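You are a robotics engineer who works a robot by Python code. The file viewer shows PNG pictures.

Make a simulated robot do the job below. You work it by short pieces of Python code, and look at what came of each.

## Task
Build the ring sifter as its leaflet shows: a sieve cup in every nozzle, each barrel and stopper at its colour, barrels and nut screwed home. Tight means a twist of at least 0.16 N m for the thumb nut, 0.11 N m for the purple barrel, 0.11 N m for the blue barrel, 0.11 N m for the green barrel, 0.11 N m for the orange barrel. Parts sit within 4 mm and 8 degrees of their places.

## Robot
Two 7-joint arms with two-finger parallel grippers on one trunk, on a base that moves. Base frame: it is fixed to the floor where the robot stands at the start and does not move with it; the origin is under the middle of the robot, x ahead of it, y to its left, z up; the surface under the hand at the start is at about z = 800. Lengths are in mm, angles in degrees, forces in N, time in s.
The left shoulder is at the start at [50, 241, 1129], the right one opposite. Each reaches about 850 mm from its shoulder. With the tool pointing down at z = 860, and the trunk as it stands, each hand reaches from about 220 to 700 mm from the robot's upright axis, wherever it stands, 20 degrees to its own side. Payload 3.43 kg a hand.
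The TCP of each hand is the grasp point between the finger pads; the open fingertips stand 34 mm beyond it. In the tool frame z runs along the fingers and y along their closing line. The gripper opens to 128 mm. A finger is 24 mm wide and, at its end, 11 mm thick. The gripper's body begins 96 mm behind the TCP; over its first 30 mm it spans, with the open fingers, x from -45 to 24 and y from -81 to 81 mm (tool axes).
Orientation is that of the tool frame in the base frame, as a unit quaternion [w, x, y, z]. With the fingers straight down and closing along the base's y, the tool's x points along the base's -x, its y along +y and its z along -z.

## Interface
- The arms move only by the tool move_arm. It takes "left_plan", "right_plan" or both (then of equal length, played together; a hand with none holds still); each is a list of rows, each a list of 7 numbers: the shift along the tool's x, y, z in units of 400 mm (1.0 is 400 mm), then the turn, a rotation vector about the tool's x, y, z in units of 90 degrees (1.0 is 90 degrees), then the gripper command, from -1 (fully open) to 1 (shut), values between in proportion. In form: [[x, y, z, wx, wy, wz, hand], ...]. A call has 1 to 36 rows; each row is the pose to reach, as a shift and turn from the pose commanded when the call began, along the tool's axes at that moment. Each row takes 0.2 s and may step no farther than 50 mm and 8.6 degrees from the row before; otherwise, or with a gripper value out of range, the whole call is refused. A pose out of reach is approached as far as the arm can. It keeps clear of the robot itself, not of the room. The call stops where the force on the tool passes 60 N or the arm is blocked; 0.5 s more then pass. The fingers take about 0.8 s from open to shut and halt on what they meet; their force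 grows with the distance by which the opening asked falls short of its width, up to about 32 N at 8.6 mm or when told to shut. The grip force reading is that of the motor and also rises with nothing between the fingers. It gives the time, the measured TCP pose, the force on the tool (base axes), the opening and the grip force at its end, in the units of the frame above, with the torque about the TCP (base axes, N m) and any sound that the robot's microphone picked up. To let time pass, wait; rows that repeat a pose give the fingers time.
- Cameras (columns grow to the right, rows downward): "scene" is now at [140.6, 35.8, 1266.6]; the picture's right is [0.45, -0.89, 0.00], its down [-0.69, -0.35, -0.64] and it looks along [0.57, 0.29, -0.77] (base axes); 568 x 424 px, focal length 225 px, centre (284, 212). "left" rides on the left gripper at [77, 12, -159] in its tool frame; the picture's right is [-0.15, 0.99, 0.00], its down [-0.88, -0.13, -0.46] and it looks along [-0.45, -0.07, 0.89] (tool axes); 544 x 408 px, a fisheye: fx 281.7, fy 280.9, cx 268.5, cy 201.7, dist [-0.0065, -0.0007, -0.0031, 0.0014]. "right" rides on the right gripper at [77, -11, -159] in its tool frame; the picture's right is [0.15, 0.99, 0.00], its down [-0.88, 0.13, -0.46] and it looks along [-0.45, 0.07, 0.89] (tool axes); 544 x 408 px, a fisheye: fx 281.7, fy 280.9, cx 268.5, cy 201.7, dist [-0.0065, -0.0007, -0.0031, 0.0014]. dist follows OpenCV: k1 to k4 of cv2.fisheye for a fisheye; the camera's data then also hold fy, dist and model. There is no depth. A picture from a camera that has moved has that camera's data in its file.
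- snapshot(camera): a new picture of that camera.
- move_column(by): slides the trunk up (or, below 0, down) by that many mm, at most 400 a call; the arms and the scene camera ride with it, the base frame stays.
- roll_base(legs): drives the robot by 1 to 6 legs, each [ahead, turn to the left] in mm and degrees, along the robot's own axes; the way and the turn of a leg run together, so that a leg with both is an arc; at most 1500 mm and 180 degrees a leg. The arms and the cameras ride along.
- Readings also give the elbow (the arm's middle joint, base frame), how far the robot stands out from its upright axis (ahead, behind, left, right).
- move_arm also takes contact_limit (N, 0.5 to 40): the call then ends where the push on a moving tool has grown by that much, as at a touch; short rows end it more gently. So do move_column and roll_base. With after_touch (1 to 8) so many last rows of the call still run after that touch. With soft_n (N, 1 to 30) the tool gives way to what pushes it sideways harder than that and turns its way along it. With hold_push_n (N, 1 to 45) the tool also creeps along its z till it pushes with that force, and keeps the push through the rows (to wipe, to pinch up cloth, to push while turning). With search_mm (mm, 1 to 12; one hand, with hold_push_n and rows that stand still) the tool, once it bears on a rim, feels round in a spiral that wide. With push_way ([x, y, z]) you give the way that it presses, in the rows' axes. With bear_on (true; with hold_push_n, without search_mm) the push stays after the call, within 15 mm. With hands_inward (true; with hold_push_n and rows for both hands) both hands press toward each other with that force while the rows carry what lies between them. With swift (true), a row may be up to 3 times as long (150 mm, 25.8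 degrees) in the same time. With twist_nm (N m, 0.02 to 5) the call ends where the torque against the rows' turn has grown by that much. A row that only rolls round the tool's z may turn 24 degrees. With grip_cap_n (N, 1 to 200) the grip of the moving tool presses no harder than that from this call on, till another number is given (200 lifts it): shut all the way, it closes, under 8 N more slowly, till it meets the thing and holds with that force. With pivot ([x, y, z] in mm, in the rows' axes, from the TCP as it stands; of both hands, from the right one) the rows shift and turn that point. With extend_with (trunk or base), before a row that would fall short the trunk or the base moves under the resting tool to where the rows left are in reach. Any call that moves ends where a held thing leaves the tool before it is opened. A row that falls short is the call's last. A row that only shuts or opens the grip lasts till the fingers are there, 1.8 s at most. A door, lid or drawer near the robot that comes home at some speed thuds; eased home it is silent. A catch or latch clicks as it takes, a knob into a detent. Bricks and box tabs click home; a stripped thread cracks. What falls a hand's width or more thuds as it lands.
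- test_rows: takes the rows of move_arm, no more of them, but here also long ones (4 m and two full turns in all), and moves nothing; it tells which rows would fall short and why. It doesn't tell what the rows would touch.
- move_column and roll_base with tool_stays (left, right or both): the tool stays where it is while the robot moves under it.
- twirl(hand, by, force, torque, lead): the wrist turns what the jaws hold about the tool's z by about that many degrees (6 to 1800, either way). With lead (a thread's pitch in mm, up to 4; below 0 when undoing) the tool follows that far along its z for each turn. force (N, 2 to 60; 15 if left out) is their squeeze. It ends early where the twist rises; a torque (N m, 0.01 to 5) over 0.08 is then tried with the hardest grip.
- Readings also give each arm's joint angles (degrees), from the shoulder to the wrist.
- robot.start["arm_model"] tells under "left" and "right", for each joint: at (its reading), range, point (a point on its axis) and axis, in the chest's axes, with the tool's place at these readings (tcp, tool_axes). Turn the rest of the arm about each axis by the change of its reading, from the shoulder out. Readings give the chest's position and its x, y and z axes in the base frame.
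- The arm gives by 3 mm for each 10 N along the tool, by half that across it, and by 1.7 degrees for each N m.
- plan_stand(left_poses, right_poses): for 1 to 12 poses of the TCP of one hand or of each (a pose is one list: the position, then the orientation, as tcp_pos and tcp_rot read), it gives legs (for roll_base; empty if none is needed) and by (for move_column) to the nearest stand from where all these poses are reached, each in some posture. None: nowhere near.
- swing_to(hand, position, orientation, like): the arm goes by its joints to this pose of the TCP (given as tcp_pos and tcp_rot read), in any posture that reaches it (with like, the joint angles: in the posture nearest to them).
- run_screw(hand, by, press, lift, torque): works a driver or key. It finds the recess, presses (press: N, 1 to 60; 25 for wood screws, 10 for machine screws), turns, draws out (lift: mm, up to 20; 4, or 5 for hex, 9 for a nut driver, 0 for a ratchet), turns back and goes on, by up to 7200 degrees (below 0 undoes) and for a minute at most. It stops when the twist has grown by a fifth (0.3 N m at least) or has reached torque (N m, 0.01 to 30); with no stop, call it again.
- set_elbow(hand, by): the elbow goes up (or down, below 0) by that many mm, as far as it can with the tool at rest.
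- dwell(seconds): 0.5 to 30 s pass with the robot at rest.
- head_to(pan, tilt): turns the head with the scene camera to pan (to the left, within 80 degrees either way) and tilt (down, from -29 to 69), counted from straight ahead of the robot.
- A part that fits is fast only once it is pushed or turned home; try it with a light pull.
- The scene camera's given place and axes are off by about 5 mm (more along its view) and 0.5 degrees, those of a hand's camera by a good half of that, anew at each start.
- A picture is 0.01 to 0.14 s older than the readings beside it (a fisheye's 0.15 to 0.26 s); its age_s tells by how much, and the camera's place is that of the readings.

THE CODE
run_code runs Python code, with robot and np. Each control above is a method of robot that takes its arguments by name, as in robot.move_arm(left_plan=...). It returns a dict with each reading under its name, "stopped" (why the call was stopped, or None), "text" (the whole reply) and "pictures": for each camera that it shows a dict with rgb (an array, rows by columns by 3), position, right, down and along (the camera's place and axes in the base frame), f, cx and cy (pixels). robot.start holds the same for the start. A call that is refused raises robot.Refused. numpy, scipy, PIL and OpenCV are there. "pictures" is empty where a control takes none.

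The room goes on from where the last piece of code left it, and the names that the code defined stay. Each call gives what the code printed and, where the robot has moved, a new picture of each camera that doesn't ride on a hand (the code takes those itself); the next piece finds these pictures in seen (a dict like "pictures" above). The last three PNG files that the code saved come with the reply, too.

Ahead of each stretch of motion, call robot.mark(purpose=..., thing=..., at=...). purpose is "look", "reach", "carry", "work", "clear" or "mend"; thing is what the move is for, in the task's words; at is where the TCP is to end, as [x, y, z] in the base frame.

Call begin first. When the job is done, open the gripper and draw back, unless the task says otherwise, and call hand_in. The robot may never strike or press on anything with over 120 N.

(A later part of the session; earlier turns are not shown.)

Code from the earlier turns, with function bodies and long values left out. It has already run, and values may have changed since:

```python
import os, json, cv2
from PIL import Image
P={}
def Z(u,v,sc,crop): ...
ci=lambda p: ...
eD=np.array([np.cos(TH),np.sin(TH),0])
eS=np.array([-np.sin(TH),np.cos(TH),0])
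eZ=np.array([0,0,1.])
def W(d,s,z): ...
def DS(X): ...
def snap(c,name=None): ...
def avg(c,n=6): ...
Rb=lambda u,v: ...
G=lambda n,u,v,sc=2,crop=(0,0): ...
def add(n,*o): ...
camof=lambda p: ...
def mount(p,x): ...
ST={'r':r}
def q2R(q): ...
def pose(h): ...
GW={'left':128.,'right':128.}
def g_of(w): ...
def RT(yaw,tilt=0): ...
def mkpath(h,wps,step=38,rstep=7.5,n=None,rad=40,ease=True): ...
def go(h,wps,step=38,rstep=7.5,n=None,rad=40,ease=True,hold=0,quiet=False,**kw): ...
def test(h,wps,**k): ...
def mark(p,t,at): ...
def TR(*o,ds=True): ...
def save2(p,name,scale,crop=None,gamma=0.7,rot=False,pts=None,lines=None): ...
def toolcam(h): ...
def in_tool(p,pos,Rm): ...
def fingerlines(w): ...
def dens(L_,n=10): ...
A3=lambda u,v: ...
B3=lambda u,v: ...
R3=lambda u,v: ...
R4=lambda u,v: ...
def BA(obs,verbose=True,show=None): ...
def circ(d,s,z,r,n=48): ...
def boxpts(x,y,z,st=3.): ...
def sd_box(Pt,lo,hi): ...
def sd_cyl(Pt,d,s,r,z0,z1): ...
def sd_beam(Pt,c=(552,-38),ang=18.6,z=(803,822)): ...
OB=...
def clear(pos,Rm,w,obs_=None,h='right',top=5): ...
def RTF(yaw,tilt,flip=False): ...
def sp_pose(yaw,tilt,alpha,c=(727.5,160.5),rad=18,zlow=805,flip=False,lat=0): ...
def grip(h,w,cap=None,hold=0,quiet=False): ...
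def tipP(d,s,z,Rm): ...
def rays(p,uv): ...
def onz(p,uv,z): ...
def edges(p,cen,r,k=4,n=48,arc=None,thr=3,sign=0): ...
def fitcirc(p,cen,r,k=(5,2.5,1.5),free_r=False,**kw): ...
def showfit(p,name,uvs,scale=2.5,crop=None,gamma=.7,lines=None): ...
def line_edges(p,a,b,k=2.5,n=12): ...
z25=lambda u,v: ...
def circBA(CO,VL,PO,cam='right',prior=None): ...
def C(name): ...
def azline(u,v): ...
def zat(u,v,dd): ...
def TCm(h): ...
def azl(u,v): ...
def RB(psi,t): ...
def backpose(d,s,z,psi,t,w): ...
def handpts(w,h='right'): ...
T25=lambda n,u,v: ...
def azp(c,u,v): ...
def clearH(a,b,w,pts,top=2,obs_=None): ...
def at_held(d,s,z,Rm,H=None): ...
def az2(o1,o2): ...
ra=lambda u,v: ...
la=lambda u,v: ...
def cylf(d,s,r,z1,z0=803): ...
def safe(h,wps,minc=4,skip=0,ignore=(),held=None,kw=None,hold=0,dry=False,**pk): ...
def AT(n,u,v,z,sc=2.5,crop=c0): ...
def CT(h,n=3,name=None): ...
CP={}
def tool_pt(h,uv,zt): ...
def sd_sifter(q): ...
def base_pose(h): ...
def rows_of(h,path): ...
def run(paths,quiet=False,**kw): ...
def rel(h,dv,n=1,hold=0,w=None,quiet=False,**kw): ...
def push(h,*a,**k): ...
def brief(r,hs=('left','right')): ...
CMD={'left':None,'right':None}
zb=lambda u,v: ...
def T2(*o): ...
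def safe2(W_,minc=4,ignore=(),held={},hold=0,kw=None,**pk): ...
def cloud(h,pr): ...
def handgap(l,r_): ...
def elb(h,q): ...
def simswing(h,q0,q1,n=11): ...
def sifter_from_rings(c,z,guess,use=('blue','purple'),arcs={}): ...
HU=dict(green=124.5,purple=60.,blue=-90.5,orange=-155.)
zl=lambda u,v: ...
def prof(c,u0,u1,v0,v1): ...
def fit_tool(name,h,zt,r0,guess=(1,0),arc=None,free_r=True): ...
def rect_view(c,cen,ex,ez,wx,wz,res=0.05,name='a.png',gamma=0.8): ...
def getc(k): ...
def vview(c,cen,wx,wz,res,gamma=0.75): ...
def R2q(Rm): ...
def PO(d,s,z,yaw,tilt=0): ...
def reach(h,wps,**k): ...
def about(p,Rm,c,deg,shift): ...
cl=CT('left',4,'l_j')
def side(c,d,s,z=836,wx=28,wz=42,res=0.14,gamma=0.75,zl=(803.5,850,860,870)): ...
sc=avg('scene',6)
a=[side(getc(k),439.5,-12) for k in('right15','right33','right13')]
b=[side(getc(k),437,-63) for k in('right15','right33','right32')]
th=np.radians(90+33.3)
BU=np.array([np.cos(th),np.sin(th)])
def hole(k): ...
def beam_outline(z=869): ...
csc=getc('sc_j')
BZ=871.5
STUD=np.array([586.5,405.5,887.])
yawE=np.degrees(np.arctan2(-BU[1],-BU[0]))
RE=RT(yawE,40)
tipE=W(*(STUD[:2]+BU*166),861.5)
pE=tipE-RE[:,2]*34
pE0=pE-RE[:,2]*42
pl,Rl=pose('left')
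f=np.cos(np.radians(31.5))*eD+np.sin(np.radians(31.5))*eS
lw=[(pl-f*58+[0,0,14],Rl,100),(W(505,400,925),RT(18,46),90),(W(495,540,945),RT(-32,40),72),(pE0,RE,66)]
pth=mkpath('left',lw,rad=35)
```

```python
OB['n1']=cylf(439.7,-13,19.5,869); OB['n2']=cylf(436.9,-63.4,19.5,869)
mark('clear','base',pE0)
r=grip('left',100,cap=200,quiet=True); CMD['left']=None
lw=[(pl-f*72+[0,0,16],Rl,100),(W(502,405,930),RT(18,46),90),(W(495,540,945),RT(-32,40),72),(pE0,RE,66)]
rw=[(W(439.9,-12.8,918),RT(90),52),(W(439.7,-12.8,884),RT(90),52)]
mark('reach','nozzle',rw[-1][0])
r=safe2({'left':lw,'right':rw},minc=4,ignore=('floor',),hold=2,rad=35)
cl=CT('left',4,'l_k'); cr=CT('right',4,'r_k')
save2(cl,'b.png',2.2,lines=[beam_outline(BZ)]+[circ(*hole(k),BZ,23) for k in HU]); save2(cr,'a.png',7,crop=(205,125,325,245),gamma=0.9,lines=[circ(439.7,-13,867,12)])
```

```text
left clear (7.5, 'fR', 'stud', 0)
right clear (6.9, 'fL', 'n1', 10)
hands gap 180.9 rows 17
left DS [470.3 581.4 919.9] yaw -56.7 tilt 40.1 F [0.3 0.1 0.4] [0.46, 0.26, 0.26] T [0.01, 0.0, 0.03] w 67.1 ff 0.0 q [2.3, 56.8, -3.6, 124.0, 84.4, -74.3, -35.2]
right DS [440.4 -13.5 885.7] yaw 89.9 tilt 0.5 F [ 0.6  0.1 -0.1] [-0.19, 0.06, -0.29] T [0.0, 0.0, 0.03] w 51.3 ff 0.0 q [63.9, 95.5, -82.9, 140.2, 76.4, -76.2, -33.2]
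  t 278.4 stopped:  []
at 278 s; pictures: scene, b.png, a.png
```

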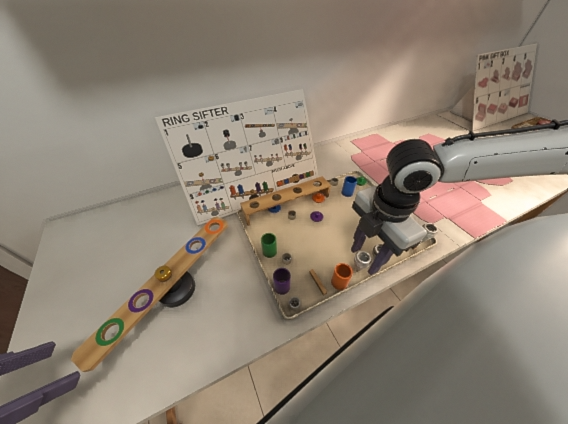

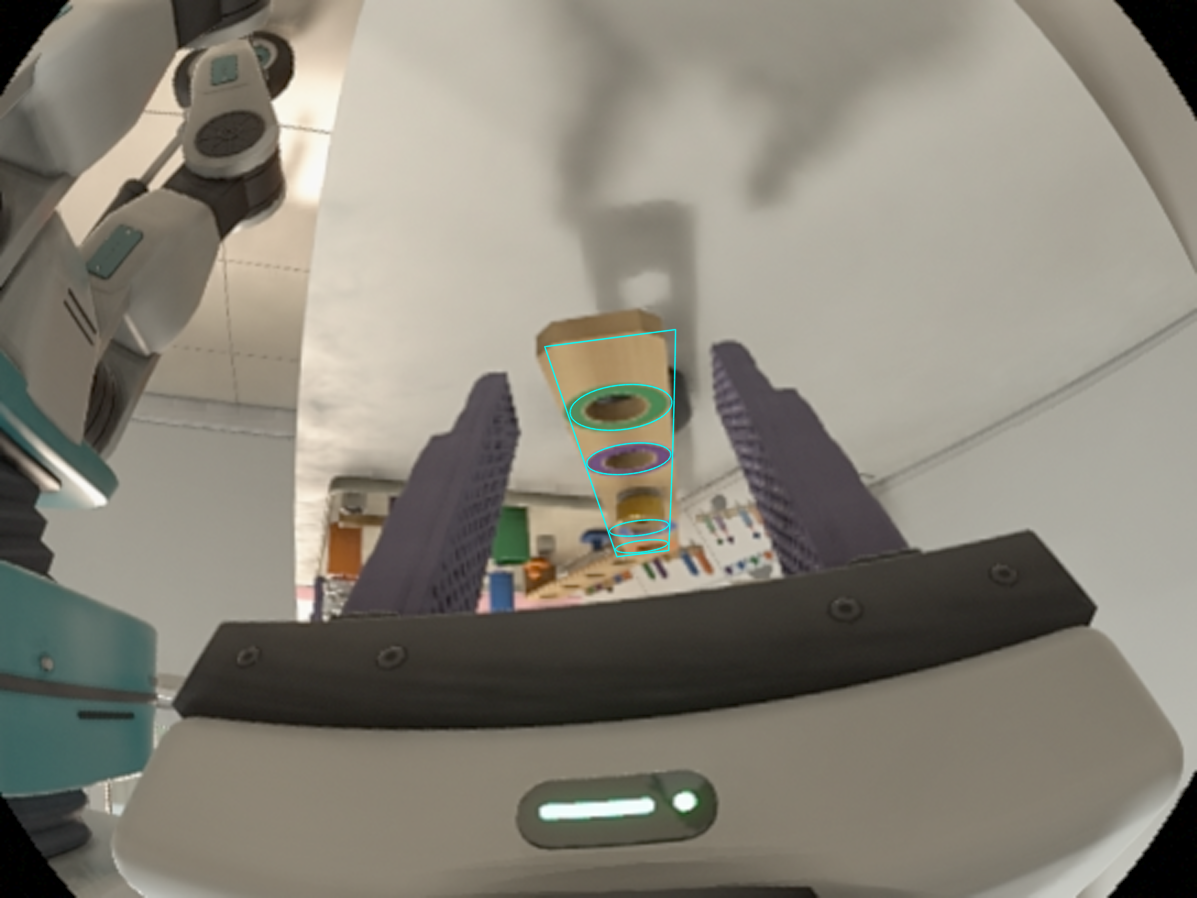

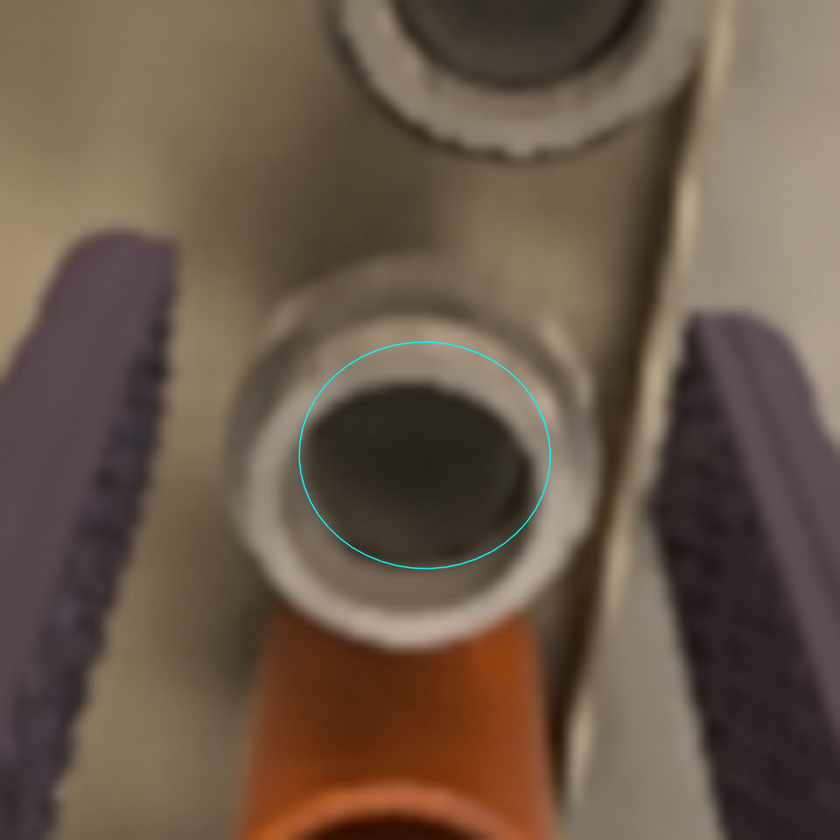

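```python
# hand-picked rim points (inner edge of the top face) in the two pictures
def circ3(c,uvs,z):
    X=onz(c,np.array(uvs),z); A=np.c_[2*X[:,0],2*X[:,1],np.ones(len(X))]; b=X[:,0]**2+X[:,1]**2
    s=np.linalg.lstsq(A,b,rcond=None)[0]; return DS([s[0],s[1],z]),round(float(np.sqrt(s[2]+s[0]**2+s[1]**2)),2)
k_in=[Z(u,v,7,(205,125)) for u,v in [(410,381),(320,415),(278,495),(310,575),(405,612),(500,575),(538,495),(500,418)]]
j_in=[Z(u,v,7,(225,65)) for u,v in [(325,560),(250,585),(217,650),(250,718),(320,742),(392,712),(420,648),(392,585)]]
j2_in=[Z(u,v,7,(225,65)) for u,v in [(405,150),(330,180),(298,250),(335,325),(405,352),(480,322),(510,250),(480,180)]]
for z in (862,866,870,874): print(z,circ3(CP['r_k'],k_in,z),circ3(CP['r_j'],j_in,z),circ3(CP['r_j'],j2_in,z))
for z in (869,871.5,874):
    o=sifter_from_rings(cl,z,{k:hole(k) for k in HU},use=('green','purple'))
    print(z,np.linalg.norm(o['green']-o['purple']))
save2(cl,'b.png',7,crop=(215,120,345,260),lines=[beam_outline(BZ)]+[circ(*hole(k),BZ,23) for k in HU])
```

```text
862 (array([440.5,  -5.8, 862. ]), 12.82) (array([439.2, -11.8, 862. ]), 12.21) (array([436.4, -62.5, 862. ]), 12.14)
866 (array([440.7,  -7.7, 866. ]), 12.53) (array([439.4, -13.1, 866. ]), 12.0) (array([436.7, -62.9, 866. ]), 11.93)
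870 (array([440.9,  -9.7, 870. ]), 12.24) (array([439.6, -14.5, 870. ]), 11.79) (array([436.9, -63.4, 870. ]), 11.72)
874 (array([441. , -11.7, 874. ]), 11.95) (array([439.8, -15.8, 874. ]), 11.58) (array([437.2, -63.9, 874. ]), 11.51)
green [518.8 504.2 869. ] 23.84 (44, 44, 0.12)
purple [558.2 448.7 869. ] 23.76 (48, 48, 0.15)
869 68.06327938029439
green [516.1 508.6 871.5] 23.35 (44, 44, 0.13)
purple [554.7 454.2 871.5] 23.28 (48, 48, 0.15)
871.5 66.70322331042185
green [513.3 513.  874. ] 22.88 (44, 44, 0.13)
purple [551.1 459.8 874. ] 22.79 (48, 48, 0.15)
874 65.26162731651735
at 278 s; pictures: b.png
```

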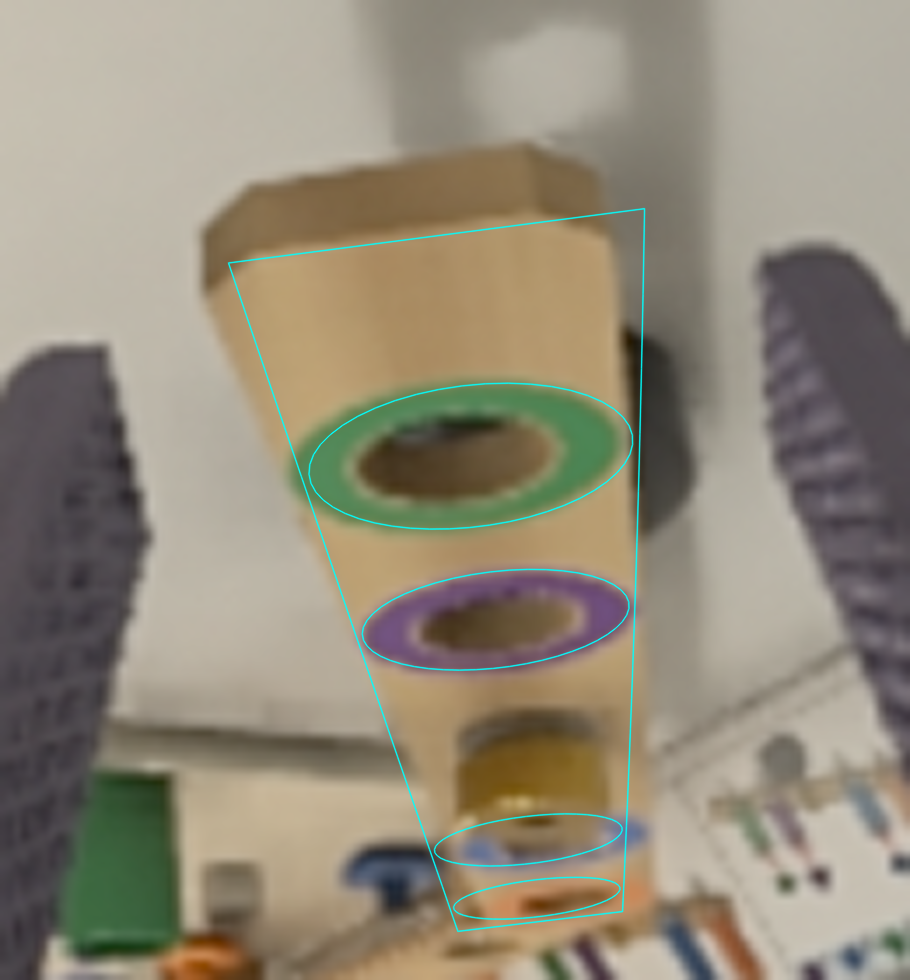

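```python
for k in ('r_j','r_k'):
    c=CP[k]
    f=fitcirc(c,W(437,-62,866),12,free_r=True,k=(6,3,1.5),sign=1); print(k,'n2',DS(f[0]),round(f[1],2),f[4])
    f=fitcirc(c,W(433,48,859.5),16,free_r=True,k=(7,3,1.5),sign=1); print(k,'obar',DS(f[0]),round(f[1],2),f[4])
    f=fitcirc(c,W(633,-8,815),19,free_r=True,k=(7,3,1.5),sign=1); print(k,'pstop',DS(f[0]),round(f[1],2),f[4])
    print(DS(c['position']),DS(P[k]['position']),np.round(c['along'],4),np.round(P[k]['along'],4))
save2(cr,'a.png',2.2,lines=[circ(439.4,-13,866,12),circ(436.7,-63,866,12),circ(433,46,859.5,16)])
```

```text
r_j n2 [436.7 -63.2 866. ] 11.78 (48, 48, 0.3)
r_j obar [434.4  43.9 859.5] 15.24 (48, 48, 0.13)
r_j pstop [623.8 -11.1 815. ] 19.43 (48, 48, 0.37)
[ 450.8  -90.5 1094.5] [ 453.4  -86.7 1101. ] [-0.1662  0.4355 -0.8847] [-0.1644  0.4196 -0.8927]
r_k n2 [437.9 -60.8 866. ] 11.52 (48, 48, 0.42)
r_k obar [435.3  50.  859.5] 15.7 (48, 48, 0.12)
r_k pstop [627.6  -7.4 815. ] 20.0 (46, 48, 0.5)
[ 448.   -93.7 1038.9] [ 451.9  -89.7 1045.5] [-0.1647  0.4335 -0.886 ] [-0.1642  0.4221 -0.8915]
at 278 s; pictures: a.png
```

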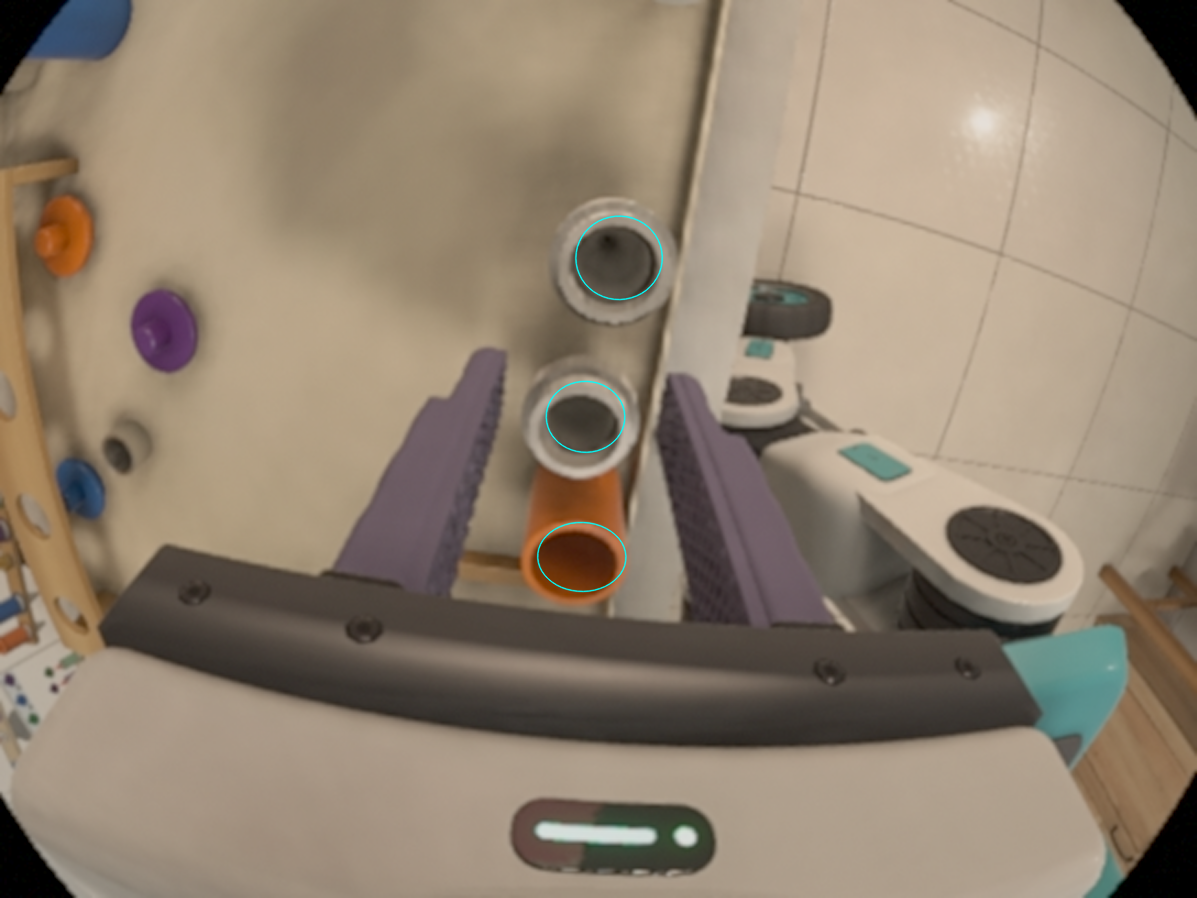

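```python
BU=np.array([-0.579,0.815]); BU/=np.linalg.norm(BU); STUD=np.array([586.2,409.8,887.]); BZ=872.5
yawE=np.degrees(np.arctan2(-BU[1],-BU[0])); RE=RT(yawE,40)
tipE=W(*(np.array([513.9,512.])+BU*42),863); pE=tipE-RE[:,2]*34
OB['n1']=cylf(440.8,-8.8,19.5,869)
print(DS(pE))
mark('reach','nozzle',W(440.8,-9,884))
r=safe2({'left':[(pE,RE,66)],'right':[(W(440.8,-9,884),RT(90),52)]},minc=4,ignore=('floor',),hold=2,step=16)
cl=CT('left',4,'l_l'); cr=CT('right',4,'r_l')
p,Rm=pose('right')
save2(cl,'b.png',5,crop=(190,120,370,290),lines=[beam_outline(873.5)]); save2(cr,'a.png',7,crop=(205,125,325,245),gamma=0.9,lines=[circ(*DS(p)[:2],868,12.4),circ(*DS(p)[:2],859,19.5)])
```

```text
[476.9 564.1 889. ]
left clear (7.3, 'fR', 'beam', 1)
right clear (6.7, 'fR', 'n1', 0)
hands gap 490.7 rows 4
left DS [477.1 560.7 888.2] yaw -54.7 tilt 40.1 F [-0.3 -0.  -0.7] [-0.09, -0.02, -0.29] T [0.05, 0.03, -0.01] w 67.1 ff 0.1 q [1.4, 53.1, -8.8, 124.1, 76.4, -70.6, -32.9]
right DS [442.4  -9.4 884.2] yaw 89.9 tilt 0.2 F [ 0.6 -0.1  0.4] [-0.5, -0.15, 0.24] T [0.03, 0.03, -0.01] w 51.3 ff 0.0 q [63.8, 94.2, -82.8, 139.9, 76.5, -76.6, -32.4]
  t 279.7 stopped:  []
at 280 s; pictures: scene, b.png, a.png
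```

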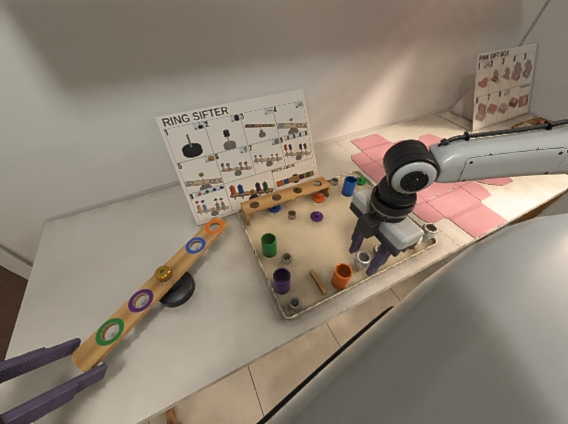

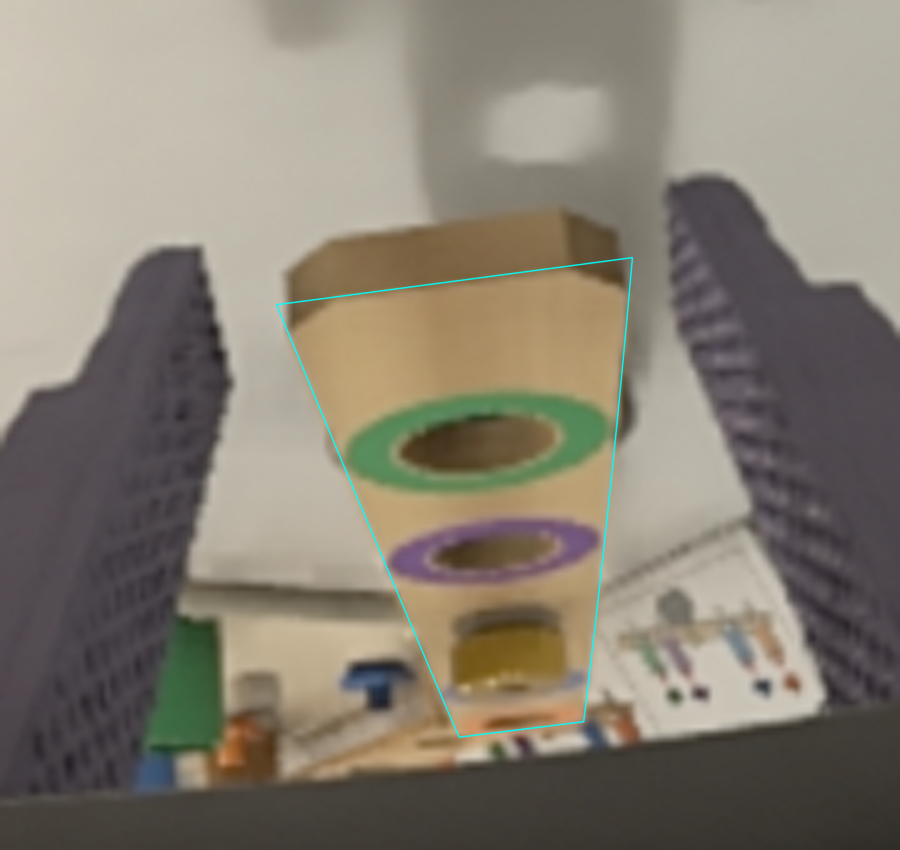

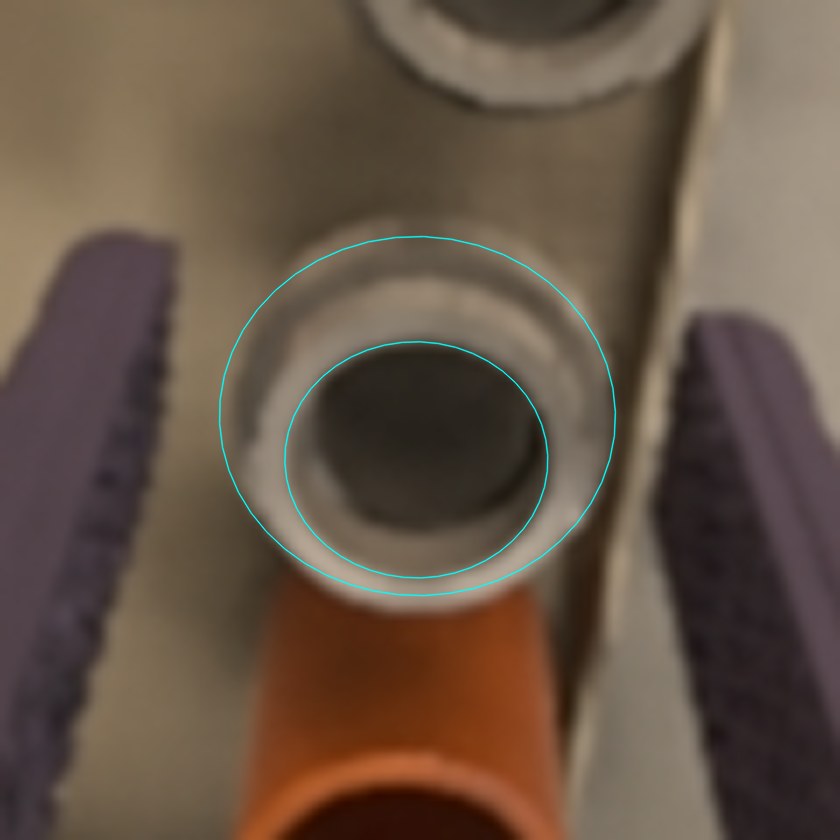

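```python
r=robot.move_arm(left_plan=[[0,1.3/400,0,0,0,0,g_of(56)],[0,1.3/400,0,0,0,0,1],[0,1.3/400,0,0,0,0,1]],right_plan=[[0,0,0,0,0,0,g_of(46)],[0,0,0,0,0,0,1],[0,0,0,0,0,0,1]],grip_cap_n=30)
ST['r']=r; GW['left']=0; GW['right']=0; CMD['left']=None; brief(r)
cl=CT('left',4,'l_m'); cr=CT('right',4,'r_m')
p,Rm=pose('right')
save2(cl,'b.png',5,crop=(190,120,370,290),lines=[beam_outline(873.5)]); save2(cr,'a.png',7,crop=(205,125,325,245),gamma=0.9,lines=[circ(*DS(p)[:2],868,12.4)])
```

```text
left DS [479.4 562.2 888.1] yaw -54.7 tilt 40.1 F [ 0.6 -0.1 -0.2] [0.19, 0.04, 0.2] T [-0.04, -0.02, 0.03] w 47.2 ff 32.9 q [1.9, 53.0, -9.1, 123.7, 76.5, -70.7, -33.0]
right DS [442.4  -9.3 884.3] yaw 89.9 tilt 0.2 F [0.3 0.5 0.4] [0.05, 0.11, 0.04] T [-0.02, 0.0, -0.03] w 37.0 ff 32.5 q [63.8, 94.2, -82.8, 139.9, 76.5, -76.6, -32.4]
  t 281.0 stopped:  []
at 281 s; pictures: scene, b.png, a.png
```

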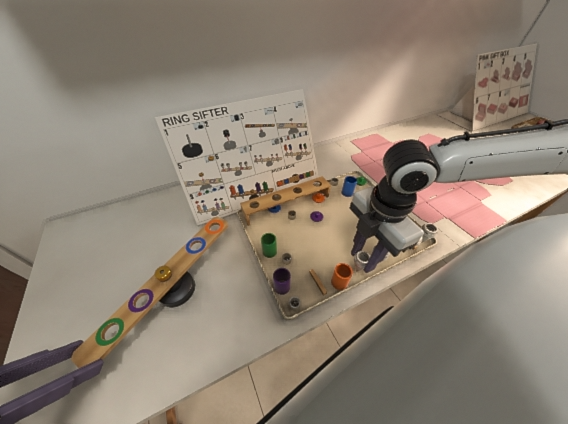

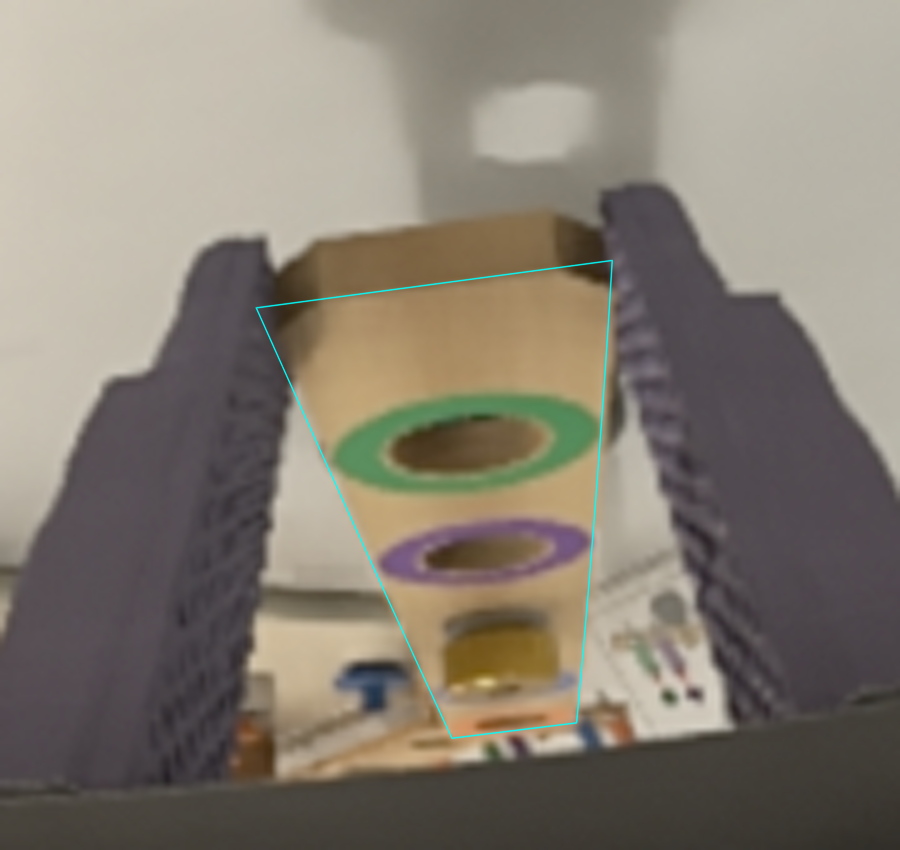

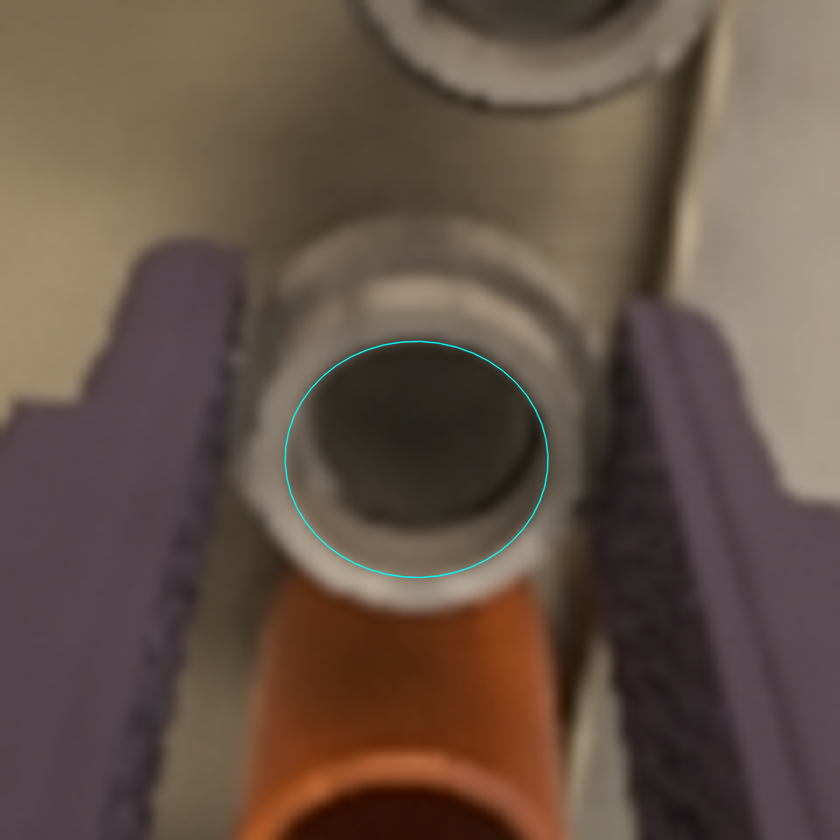

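```python
del OB['n1']
def ringpts(r,z,n=12): a=np.linspace(0,2*np.pi,n,endpoint=False); return np.c_[r*np.cos(a),r*np.sin(a),np.full(n,z)]
NOZ=np.r_[ringpts(2,81),ringpts(8,62),ringpts(13,46),ringpts(19,36),ringpts(19,24)]
YB=yawE+180
g=hole('green')+[0,-1]
mark('carry','nozzle',W(*g,908))
rw=[(W(443,-9,950),RT(90),0),(W(480,80,985),RT(98),0),(W(g[0]+2,g[1]-25,982),RT(YB-4),0),(W(*g,964),RT(YB-3),0)]
lp=(*pose('left'),48)
print(min(handgap(lp,(a,b,38)) for a,b,w in mkpath('right',rw+[(W(*g,905),None,None)])))
r=safe('right',rw,held=NOZ,minc=-0.5,hold=2,step=44,rad=45)
cl=CT('left',4,'l_n'); cr=CT('right',4,'r_n')
save2(cl,'b.png',6,crop=(200,140,360,290)); save2(cr,'a.png',4,crop=(140,20,400,250),lines=[circ(*hole(k),BZ,23) for k in HU])
```

```text
19.7
clear (7.0, 'held', 'floor', 0) rows 16 
right DS [510.7 512.9 962.6] yaw 122.8 tilt 0.1 F [-0.1 -0.5 -0.4] [0.2, 0.52, -0.44] T [-0.01, 0.01, -0.01] w 37.0 ff 31.3 q [87.7, -15.3, -85.0, 64.2, 85.3, -94.1, -33.3]
  t 284.7 stopped:  []
at 285 s; pictures: scene, b.png, a.png
```

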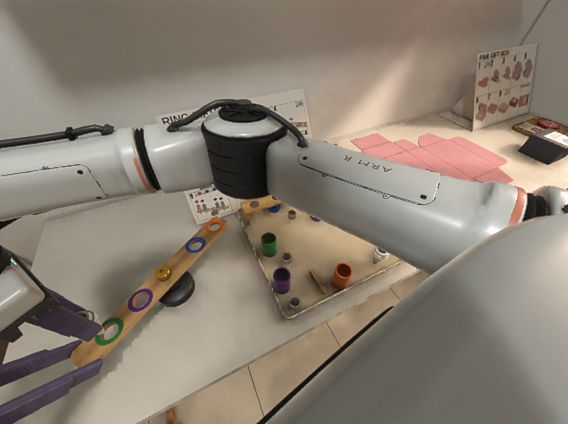

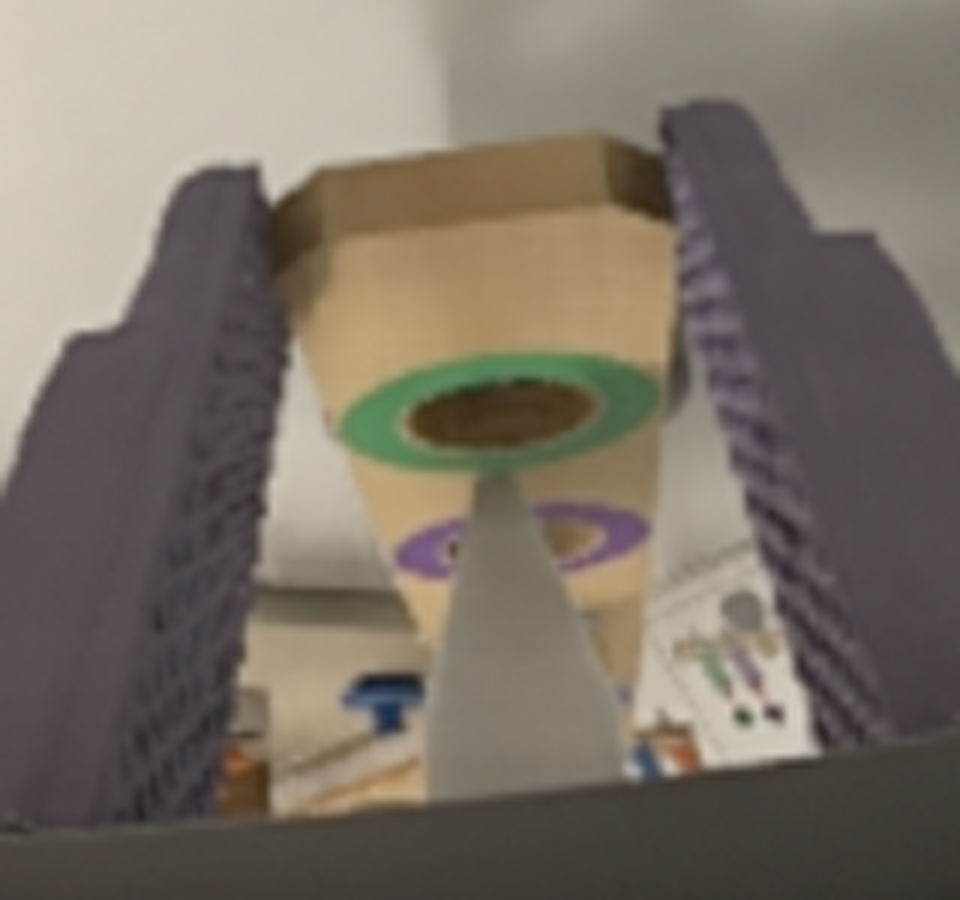

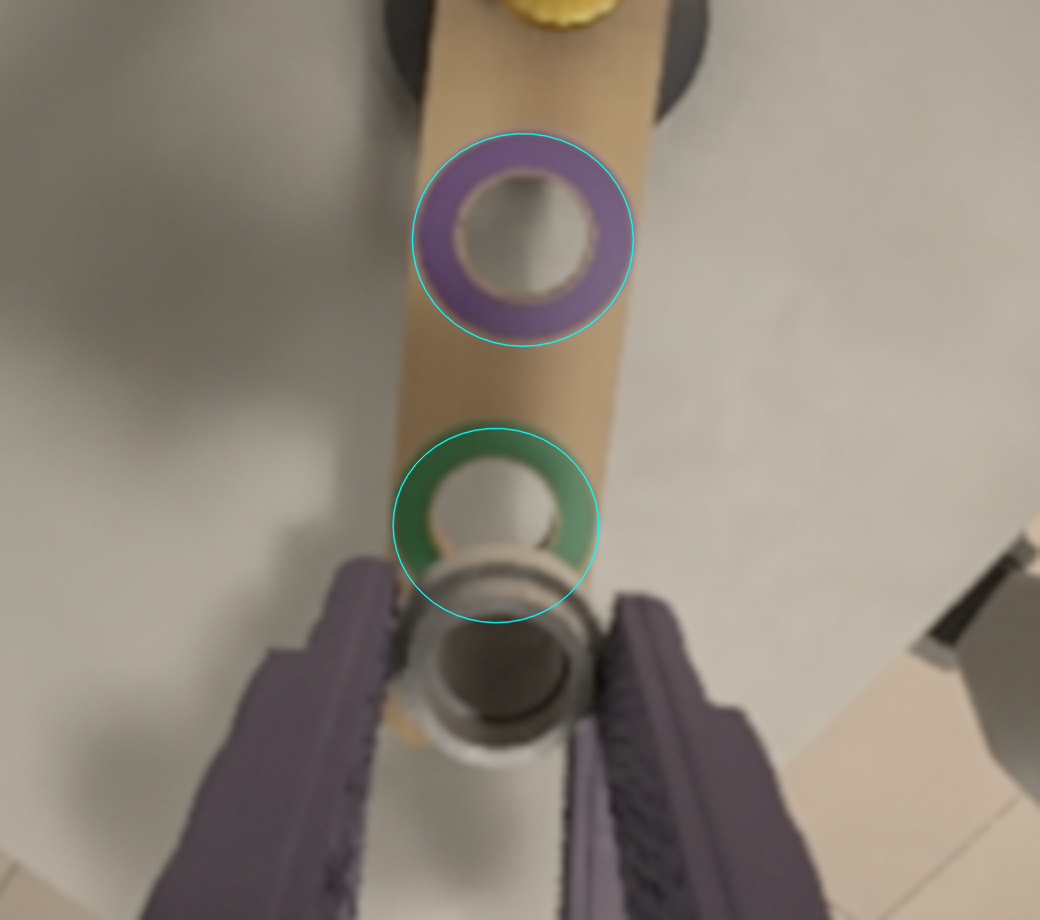

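```python
p,Rm=pose('right')
for z in (869,872,875):
    o=sifter_from_rings(cr,z,{k:hole(k) for k in HU},use=('green','purple'),arcs={'green':[(-54.6-110,-54.6+110)]})
    print(z,np.linalg.norm(o['green']-o['purple']).round(1),'in tool',(Rm.T@(W(*o['green'],z)-p)).round(1))
```

```text
green [514.8 511.1 869. ] 23.15 (29, 29, 0.18)
purple [551.3 457.8 869. ] 22.77 (48, 48, 0.12)
869 64.6 in tool [ 3.5 -2.4 93.6]
green [515.4 510.3 872. ] 22.86 (29, 29, 0.18)
purple [551.5 457.7 872. ] 22.49 (48, 48, 0.11)
872 63.8 in tool [ 4.5 -2.5 90.6]
green [515.9 509.6 875. ] 22.58 (29, 29, 0.18)
purple [551.6 457.6 875. ] 22.22 (48, 48, 0.12)
875 63.1 in tool [ 5.4 -2.6 87.6]
at 285 s; pictures: none, as the robot has not moved
```

```python
def lower(h,dxy_tool,zfree,zend,cl_=3,fine=3.0,step=14,Rn=None):
    """shift by dxy (tool axes), sink freely to zfree, then feel down to zend"""
    p,Rm=pose(h); t=p+Rm@np.r_[dxy_tool[:2],0]; t[2]=p[2]; Rn=Rm if Rn is None else Rn; w=GW[h]
    CMD[h]=None
    if zfree<p[2]-1:
        n=max(2,int(np.ceil((p[2]-zfree)/step))+1); zs=np.linspace(p[2],zfree,n+1)[1:]
        pth=[(np.r_[(p+(t-p)*min(1,(i+1)/2))[:2],z],Rn,w) for i,z in enumerate(zs)]
        run({h:pth},quiet=True)
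    else: zfree=p[2]
    n=int(np.ceil((zfree-zend)/fine))
    return run({h:[(np.r_[t[:2],z],Rn,w) for z in np.linspace(zfree,zend,n+1)[1:]]},contact_limit=cl_)
r=lower('right',[3.7,-2.0],930,903,cl_=4,fine=4); brief(r,('left',))
cl=CT('left',4,'l_o'); cr=CT('right',4,'r_o')
save2(cl,'b.png',6,crop=(200,140,360,290)); save2(cr,'a.png',4,crop=(140,20,400,250),lines=[circ(*hole(k),BZ,23) for k in HU])
```

```text
right DS [515.7 509.  905.7] yaw 122.7 tilt 0.1 F [ 0.1  0.3 -0.2]  T [-0.04, 0.0, -0.01] w 37.0 ff 32.3 q [81.8, -14.6, -88.7, 63.6, 81.2, -89.5, -34.4]
  t 288.1 stopped: stopped in row 7 (right hand): the force on the tool changed by as much as was asked; the commanded pose now l []
left DS [479.3 562.2 887.9] yaw -54.7 tilt 40.0 F [-0.  -0.2  0.6]  T [0.02, 0.03, -0.03] w 47.2 ff 32.3 q [2.1, 53.0, -9.0, 123.9, 76.6, -71.0, -32.7]
  t 288.1 stopped: stopped in row 7 (right hand): the force on the tool changed by as much as was asked; the commanded pose now l []
at 288 s; pictures: scene, b.png, a.png
```

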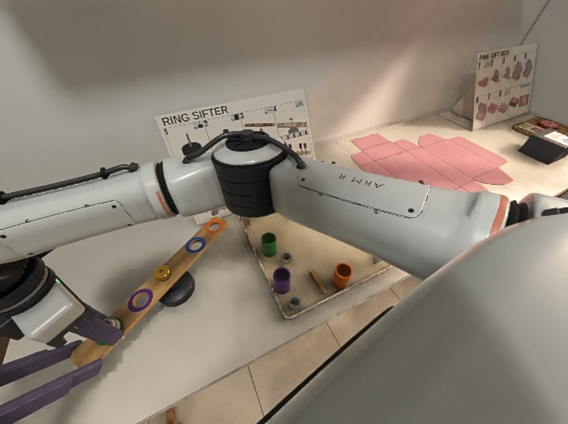

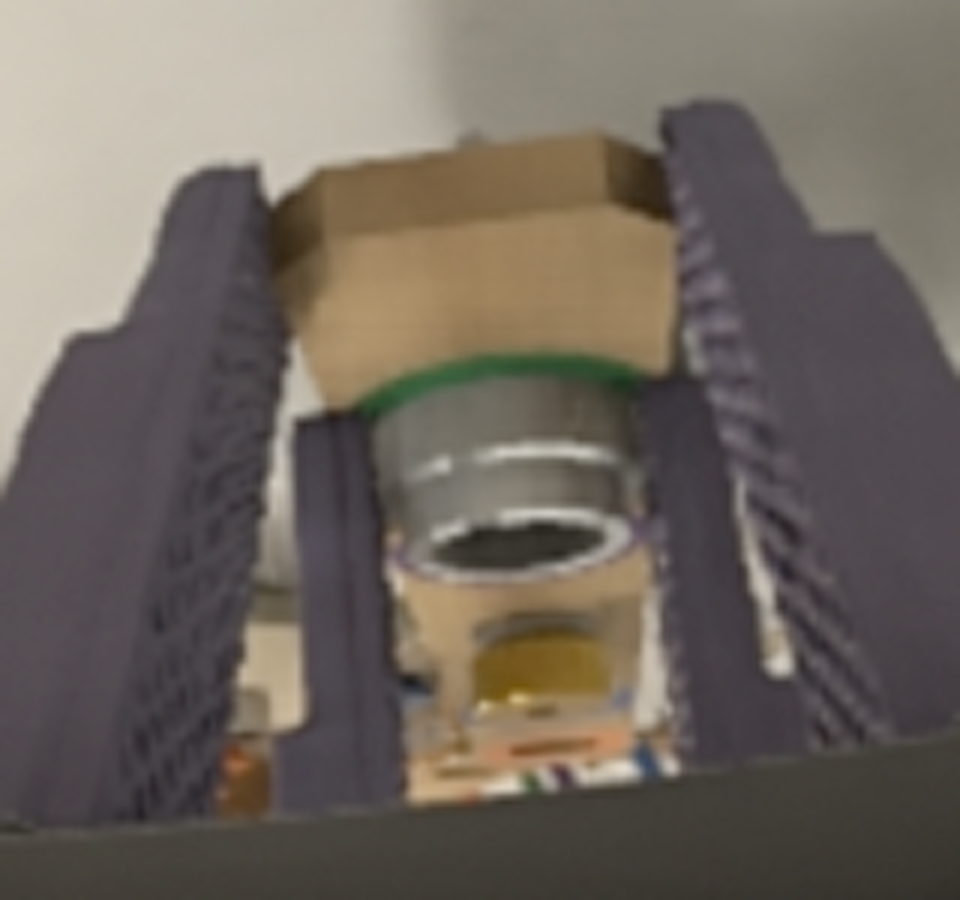

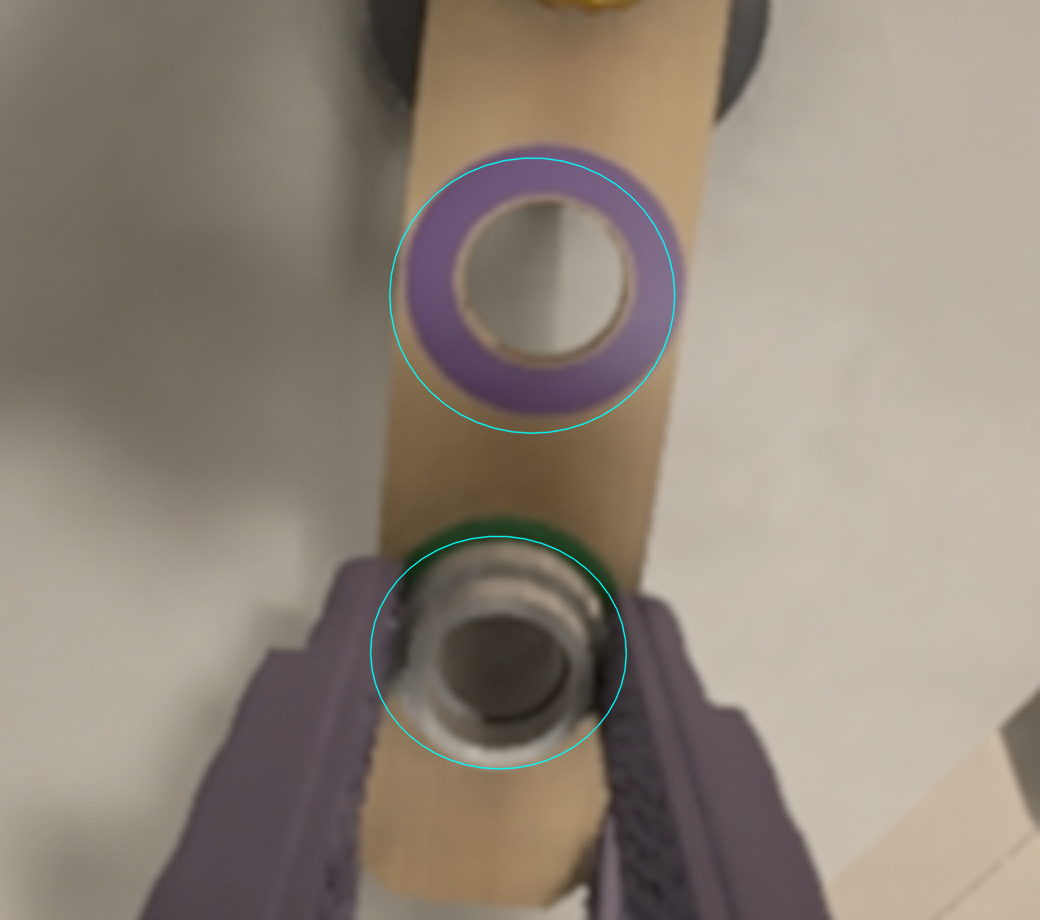

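```python
mark('work','nozzle',pose('right')[0])
r=push('right',10,n=4); brief(r,('left',))
cl=CT('left',4,'l_p')
save2(cl,'b.png',8,crop=(230,180,335,260))
```

```text
right DS [515.6 510.  904.9] yaw 122.7 tilt 0.4 F [ 0.  -1.6  9.8] [-0.05, -1.14, 7.97] T [-0.19, -0.07, 0.0] w 37.0 ff 32.1 q [81.7, -14.8, -88.8, 63.3, 81.1, -89.6, -34.5]
  t 289.1 stopped:  []
left DS [477.7 562.8 886. ] yaw -54.8 tilt 40.2 F [0.1 1.1 0.5] [0.1, 0.84, 0.0] T [-0.01, -0.1, -0.01] w 47.2 ff 32.0 q [1.8, 52.9, -8.9, 123.7, 76.6, -70.7, -33.1]
  t 289.1 stopped:  []
at 289 s; pictures: scene, b.png
```

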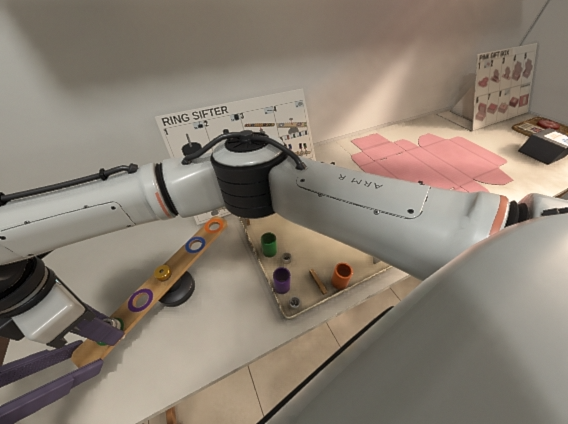

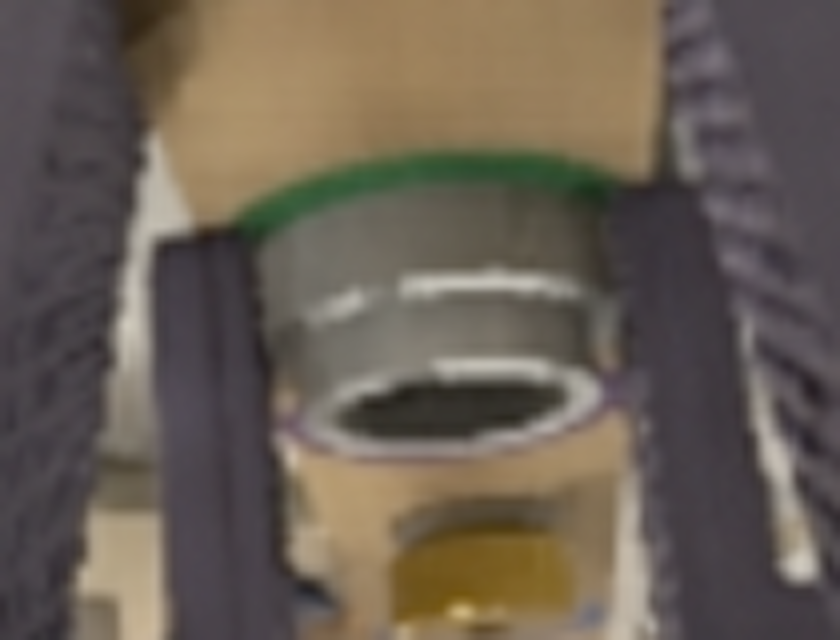

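```python
cl=CT('left',16,'l_p'); c0=CP['l_m']
f=fitcirc(c0,W(*hole('green'),873.5),23,free_r=True); print(DS(f[0]),f[1],f[4])
# keep the green ring fixed in the left camera (the hand holds the beam)
cL=dict(c0); cL['rgb']=cl['rgb']; gL=f[0].copy(); gd,gs,gz=DS(gL)
n_=np.array([BU[1],-BU[0]]); ln=[circ(gd,gs,gz,f[1])]+[circ(gd,gs,gz,19),circ(gd,gs,gz+12,19),circ(gd,gs,gz+20,16)]
ln+=[np.array([W(*(np.array([gd,gs])+BU*12+n_*b),gz) for b in (-32,32)])]
save2(cL,'a.png',10,crop=(235,185,335,250),lines=ln,gamma=0.6); save2(cL,'b.png',10,crop=(235,185,335,250),gamma=0.6)
```

```text
[515.5 510.3 873.5] 23.150057739438708 (45, 45, 0.18)
at 289 s; pictures: a.png, b.png
```

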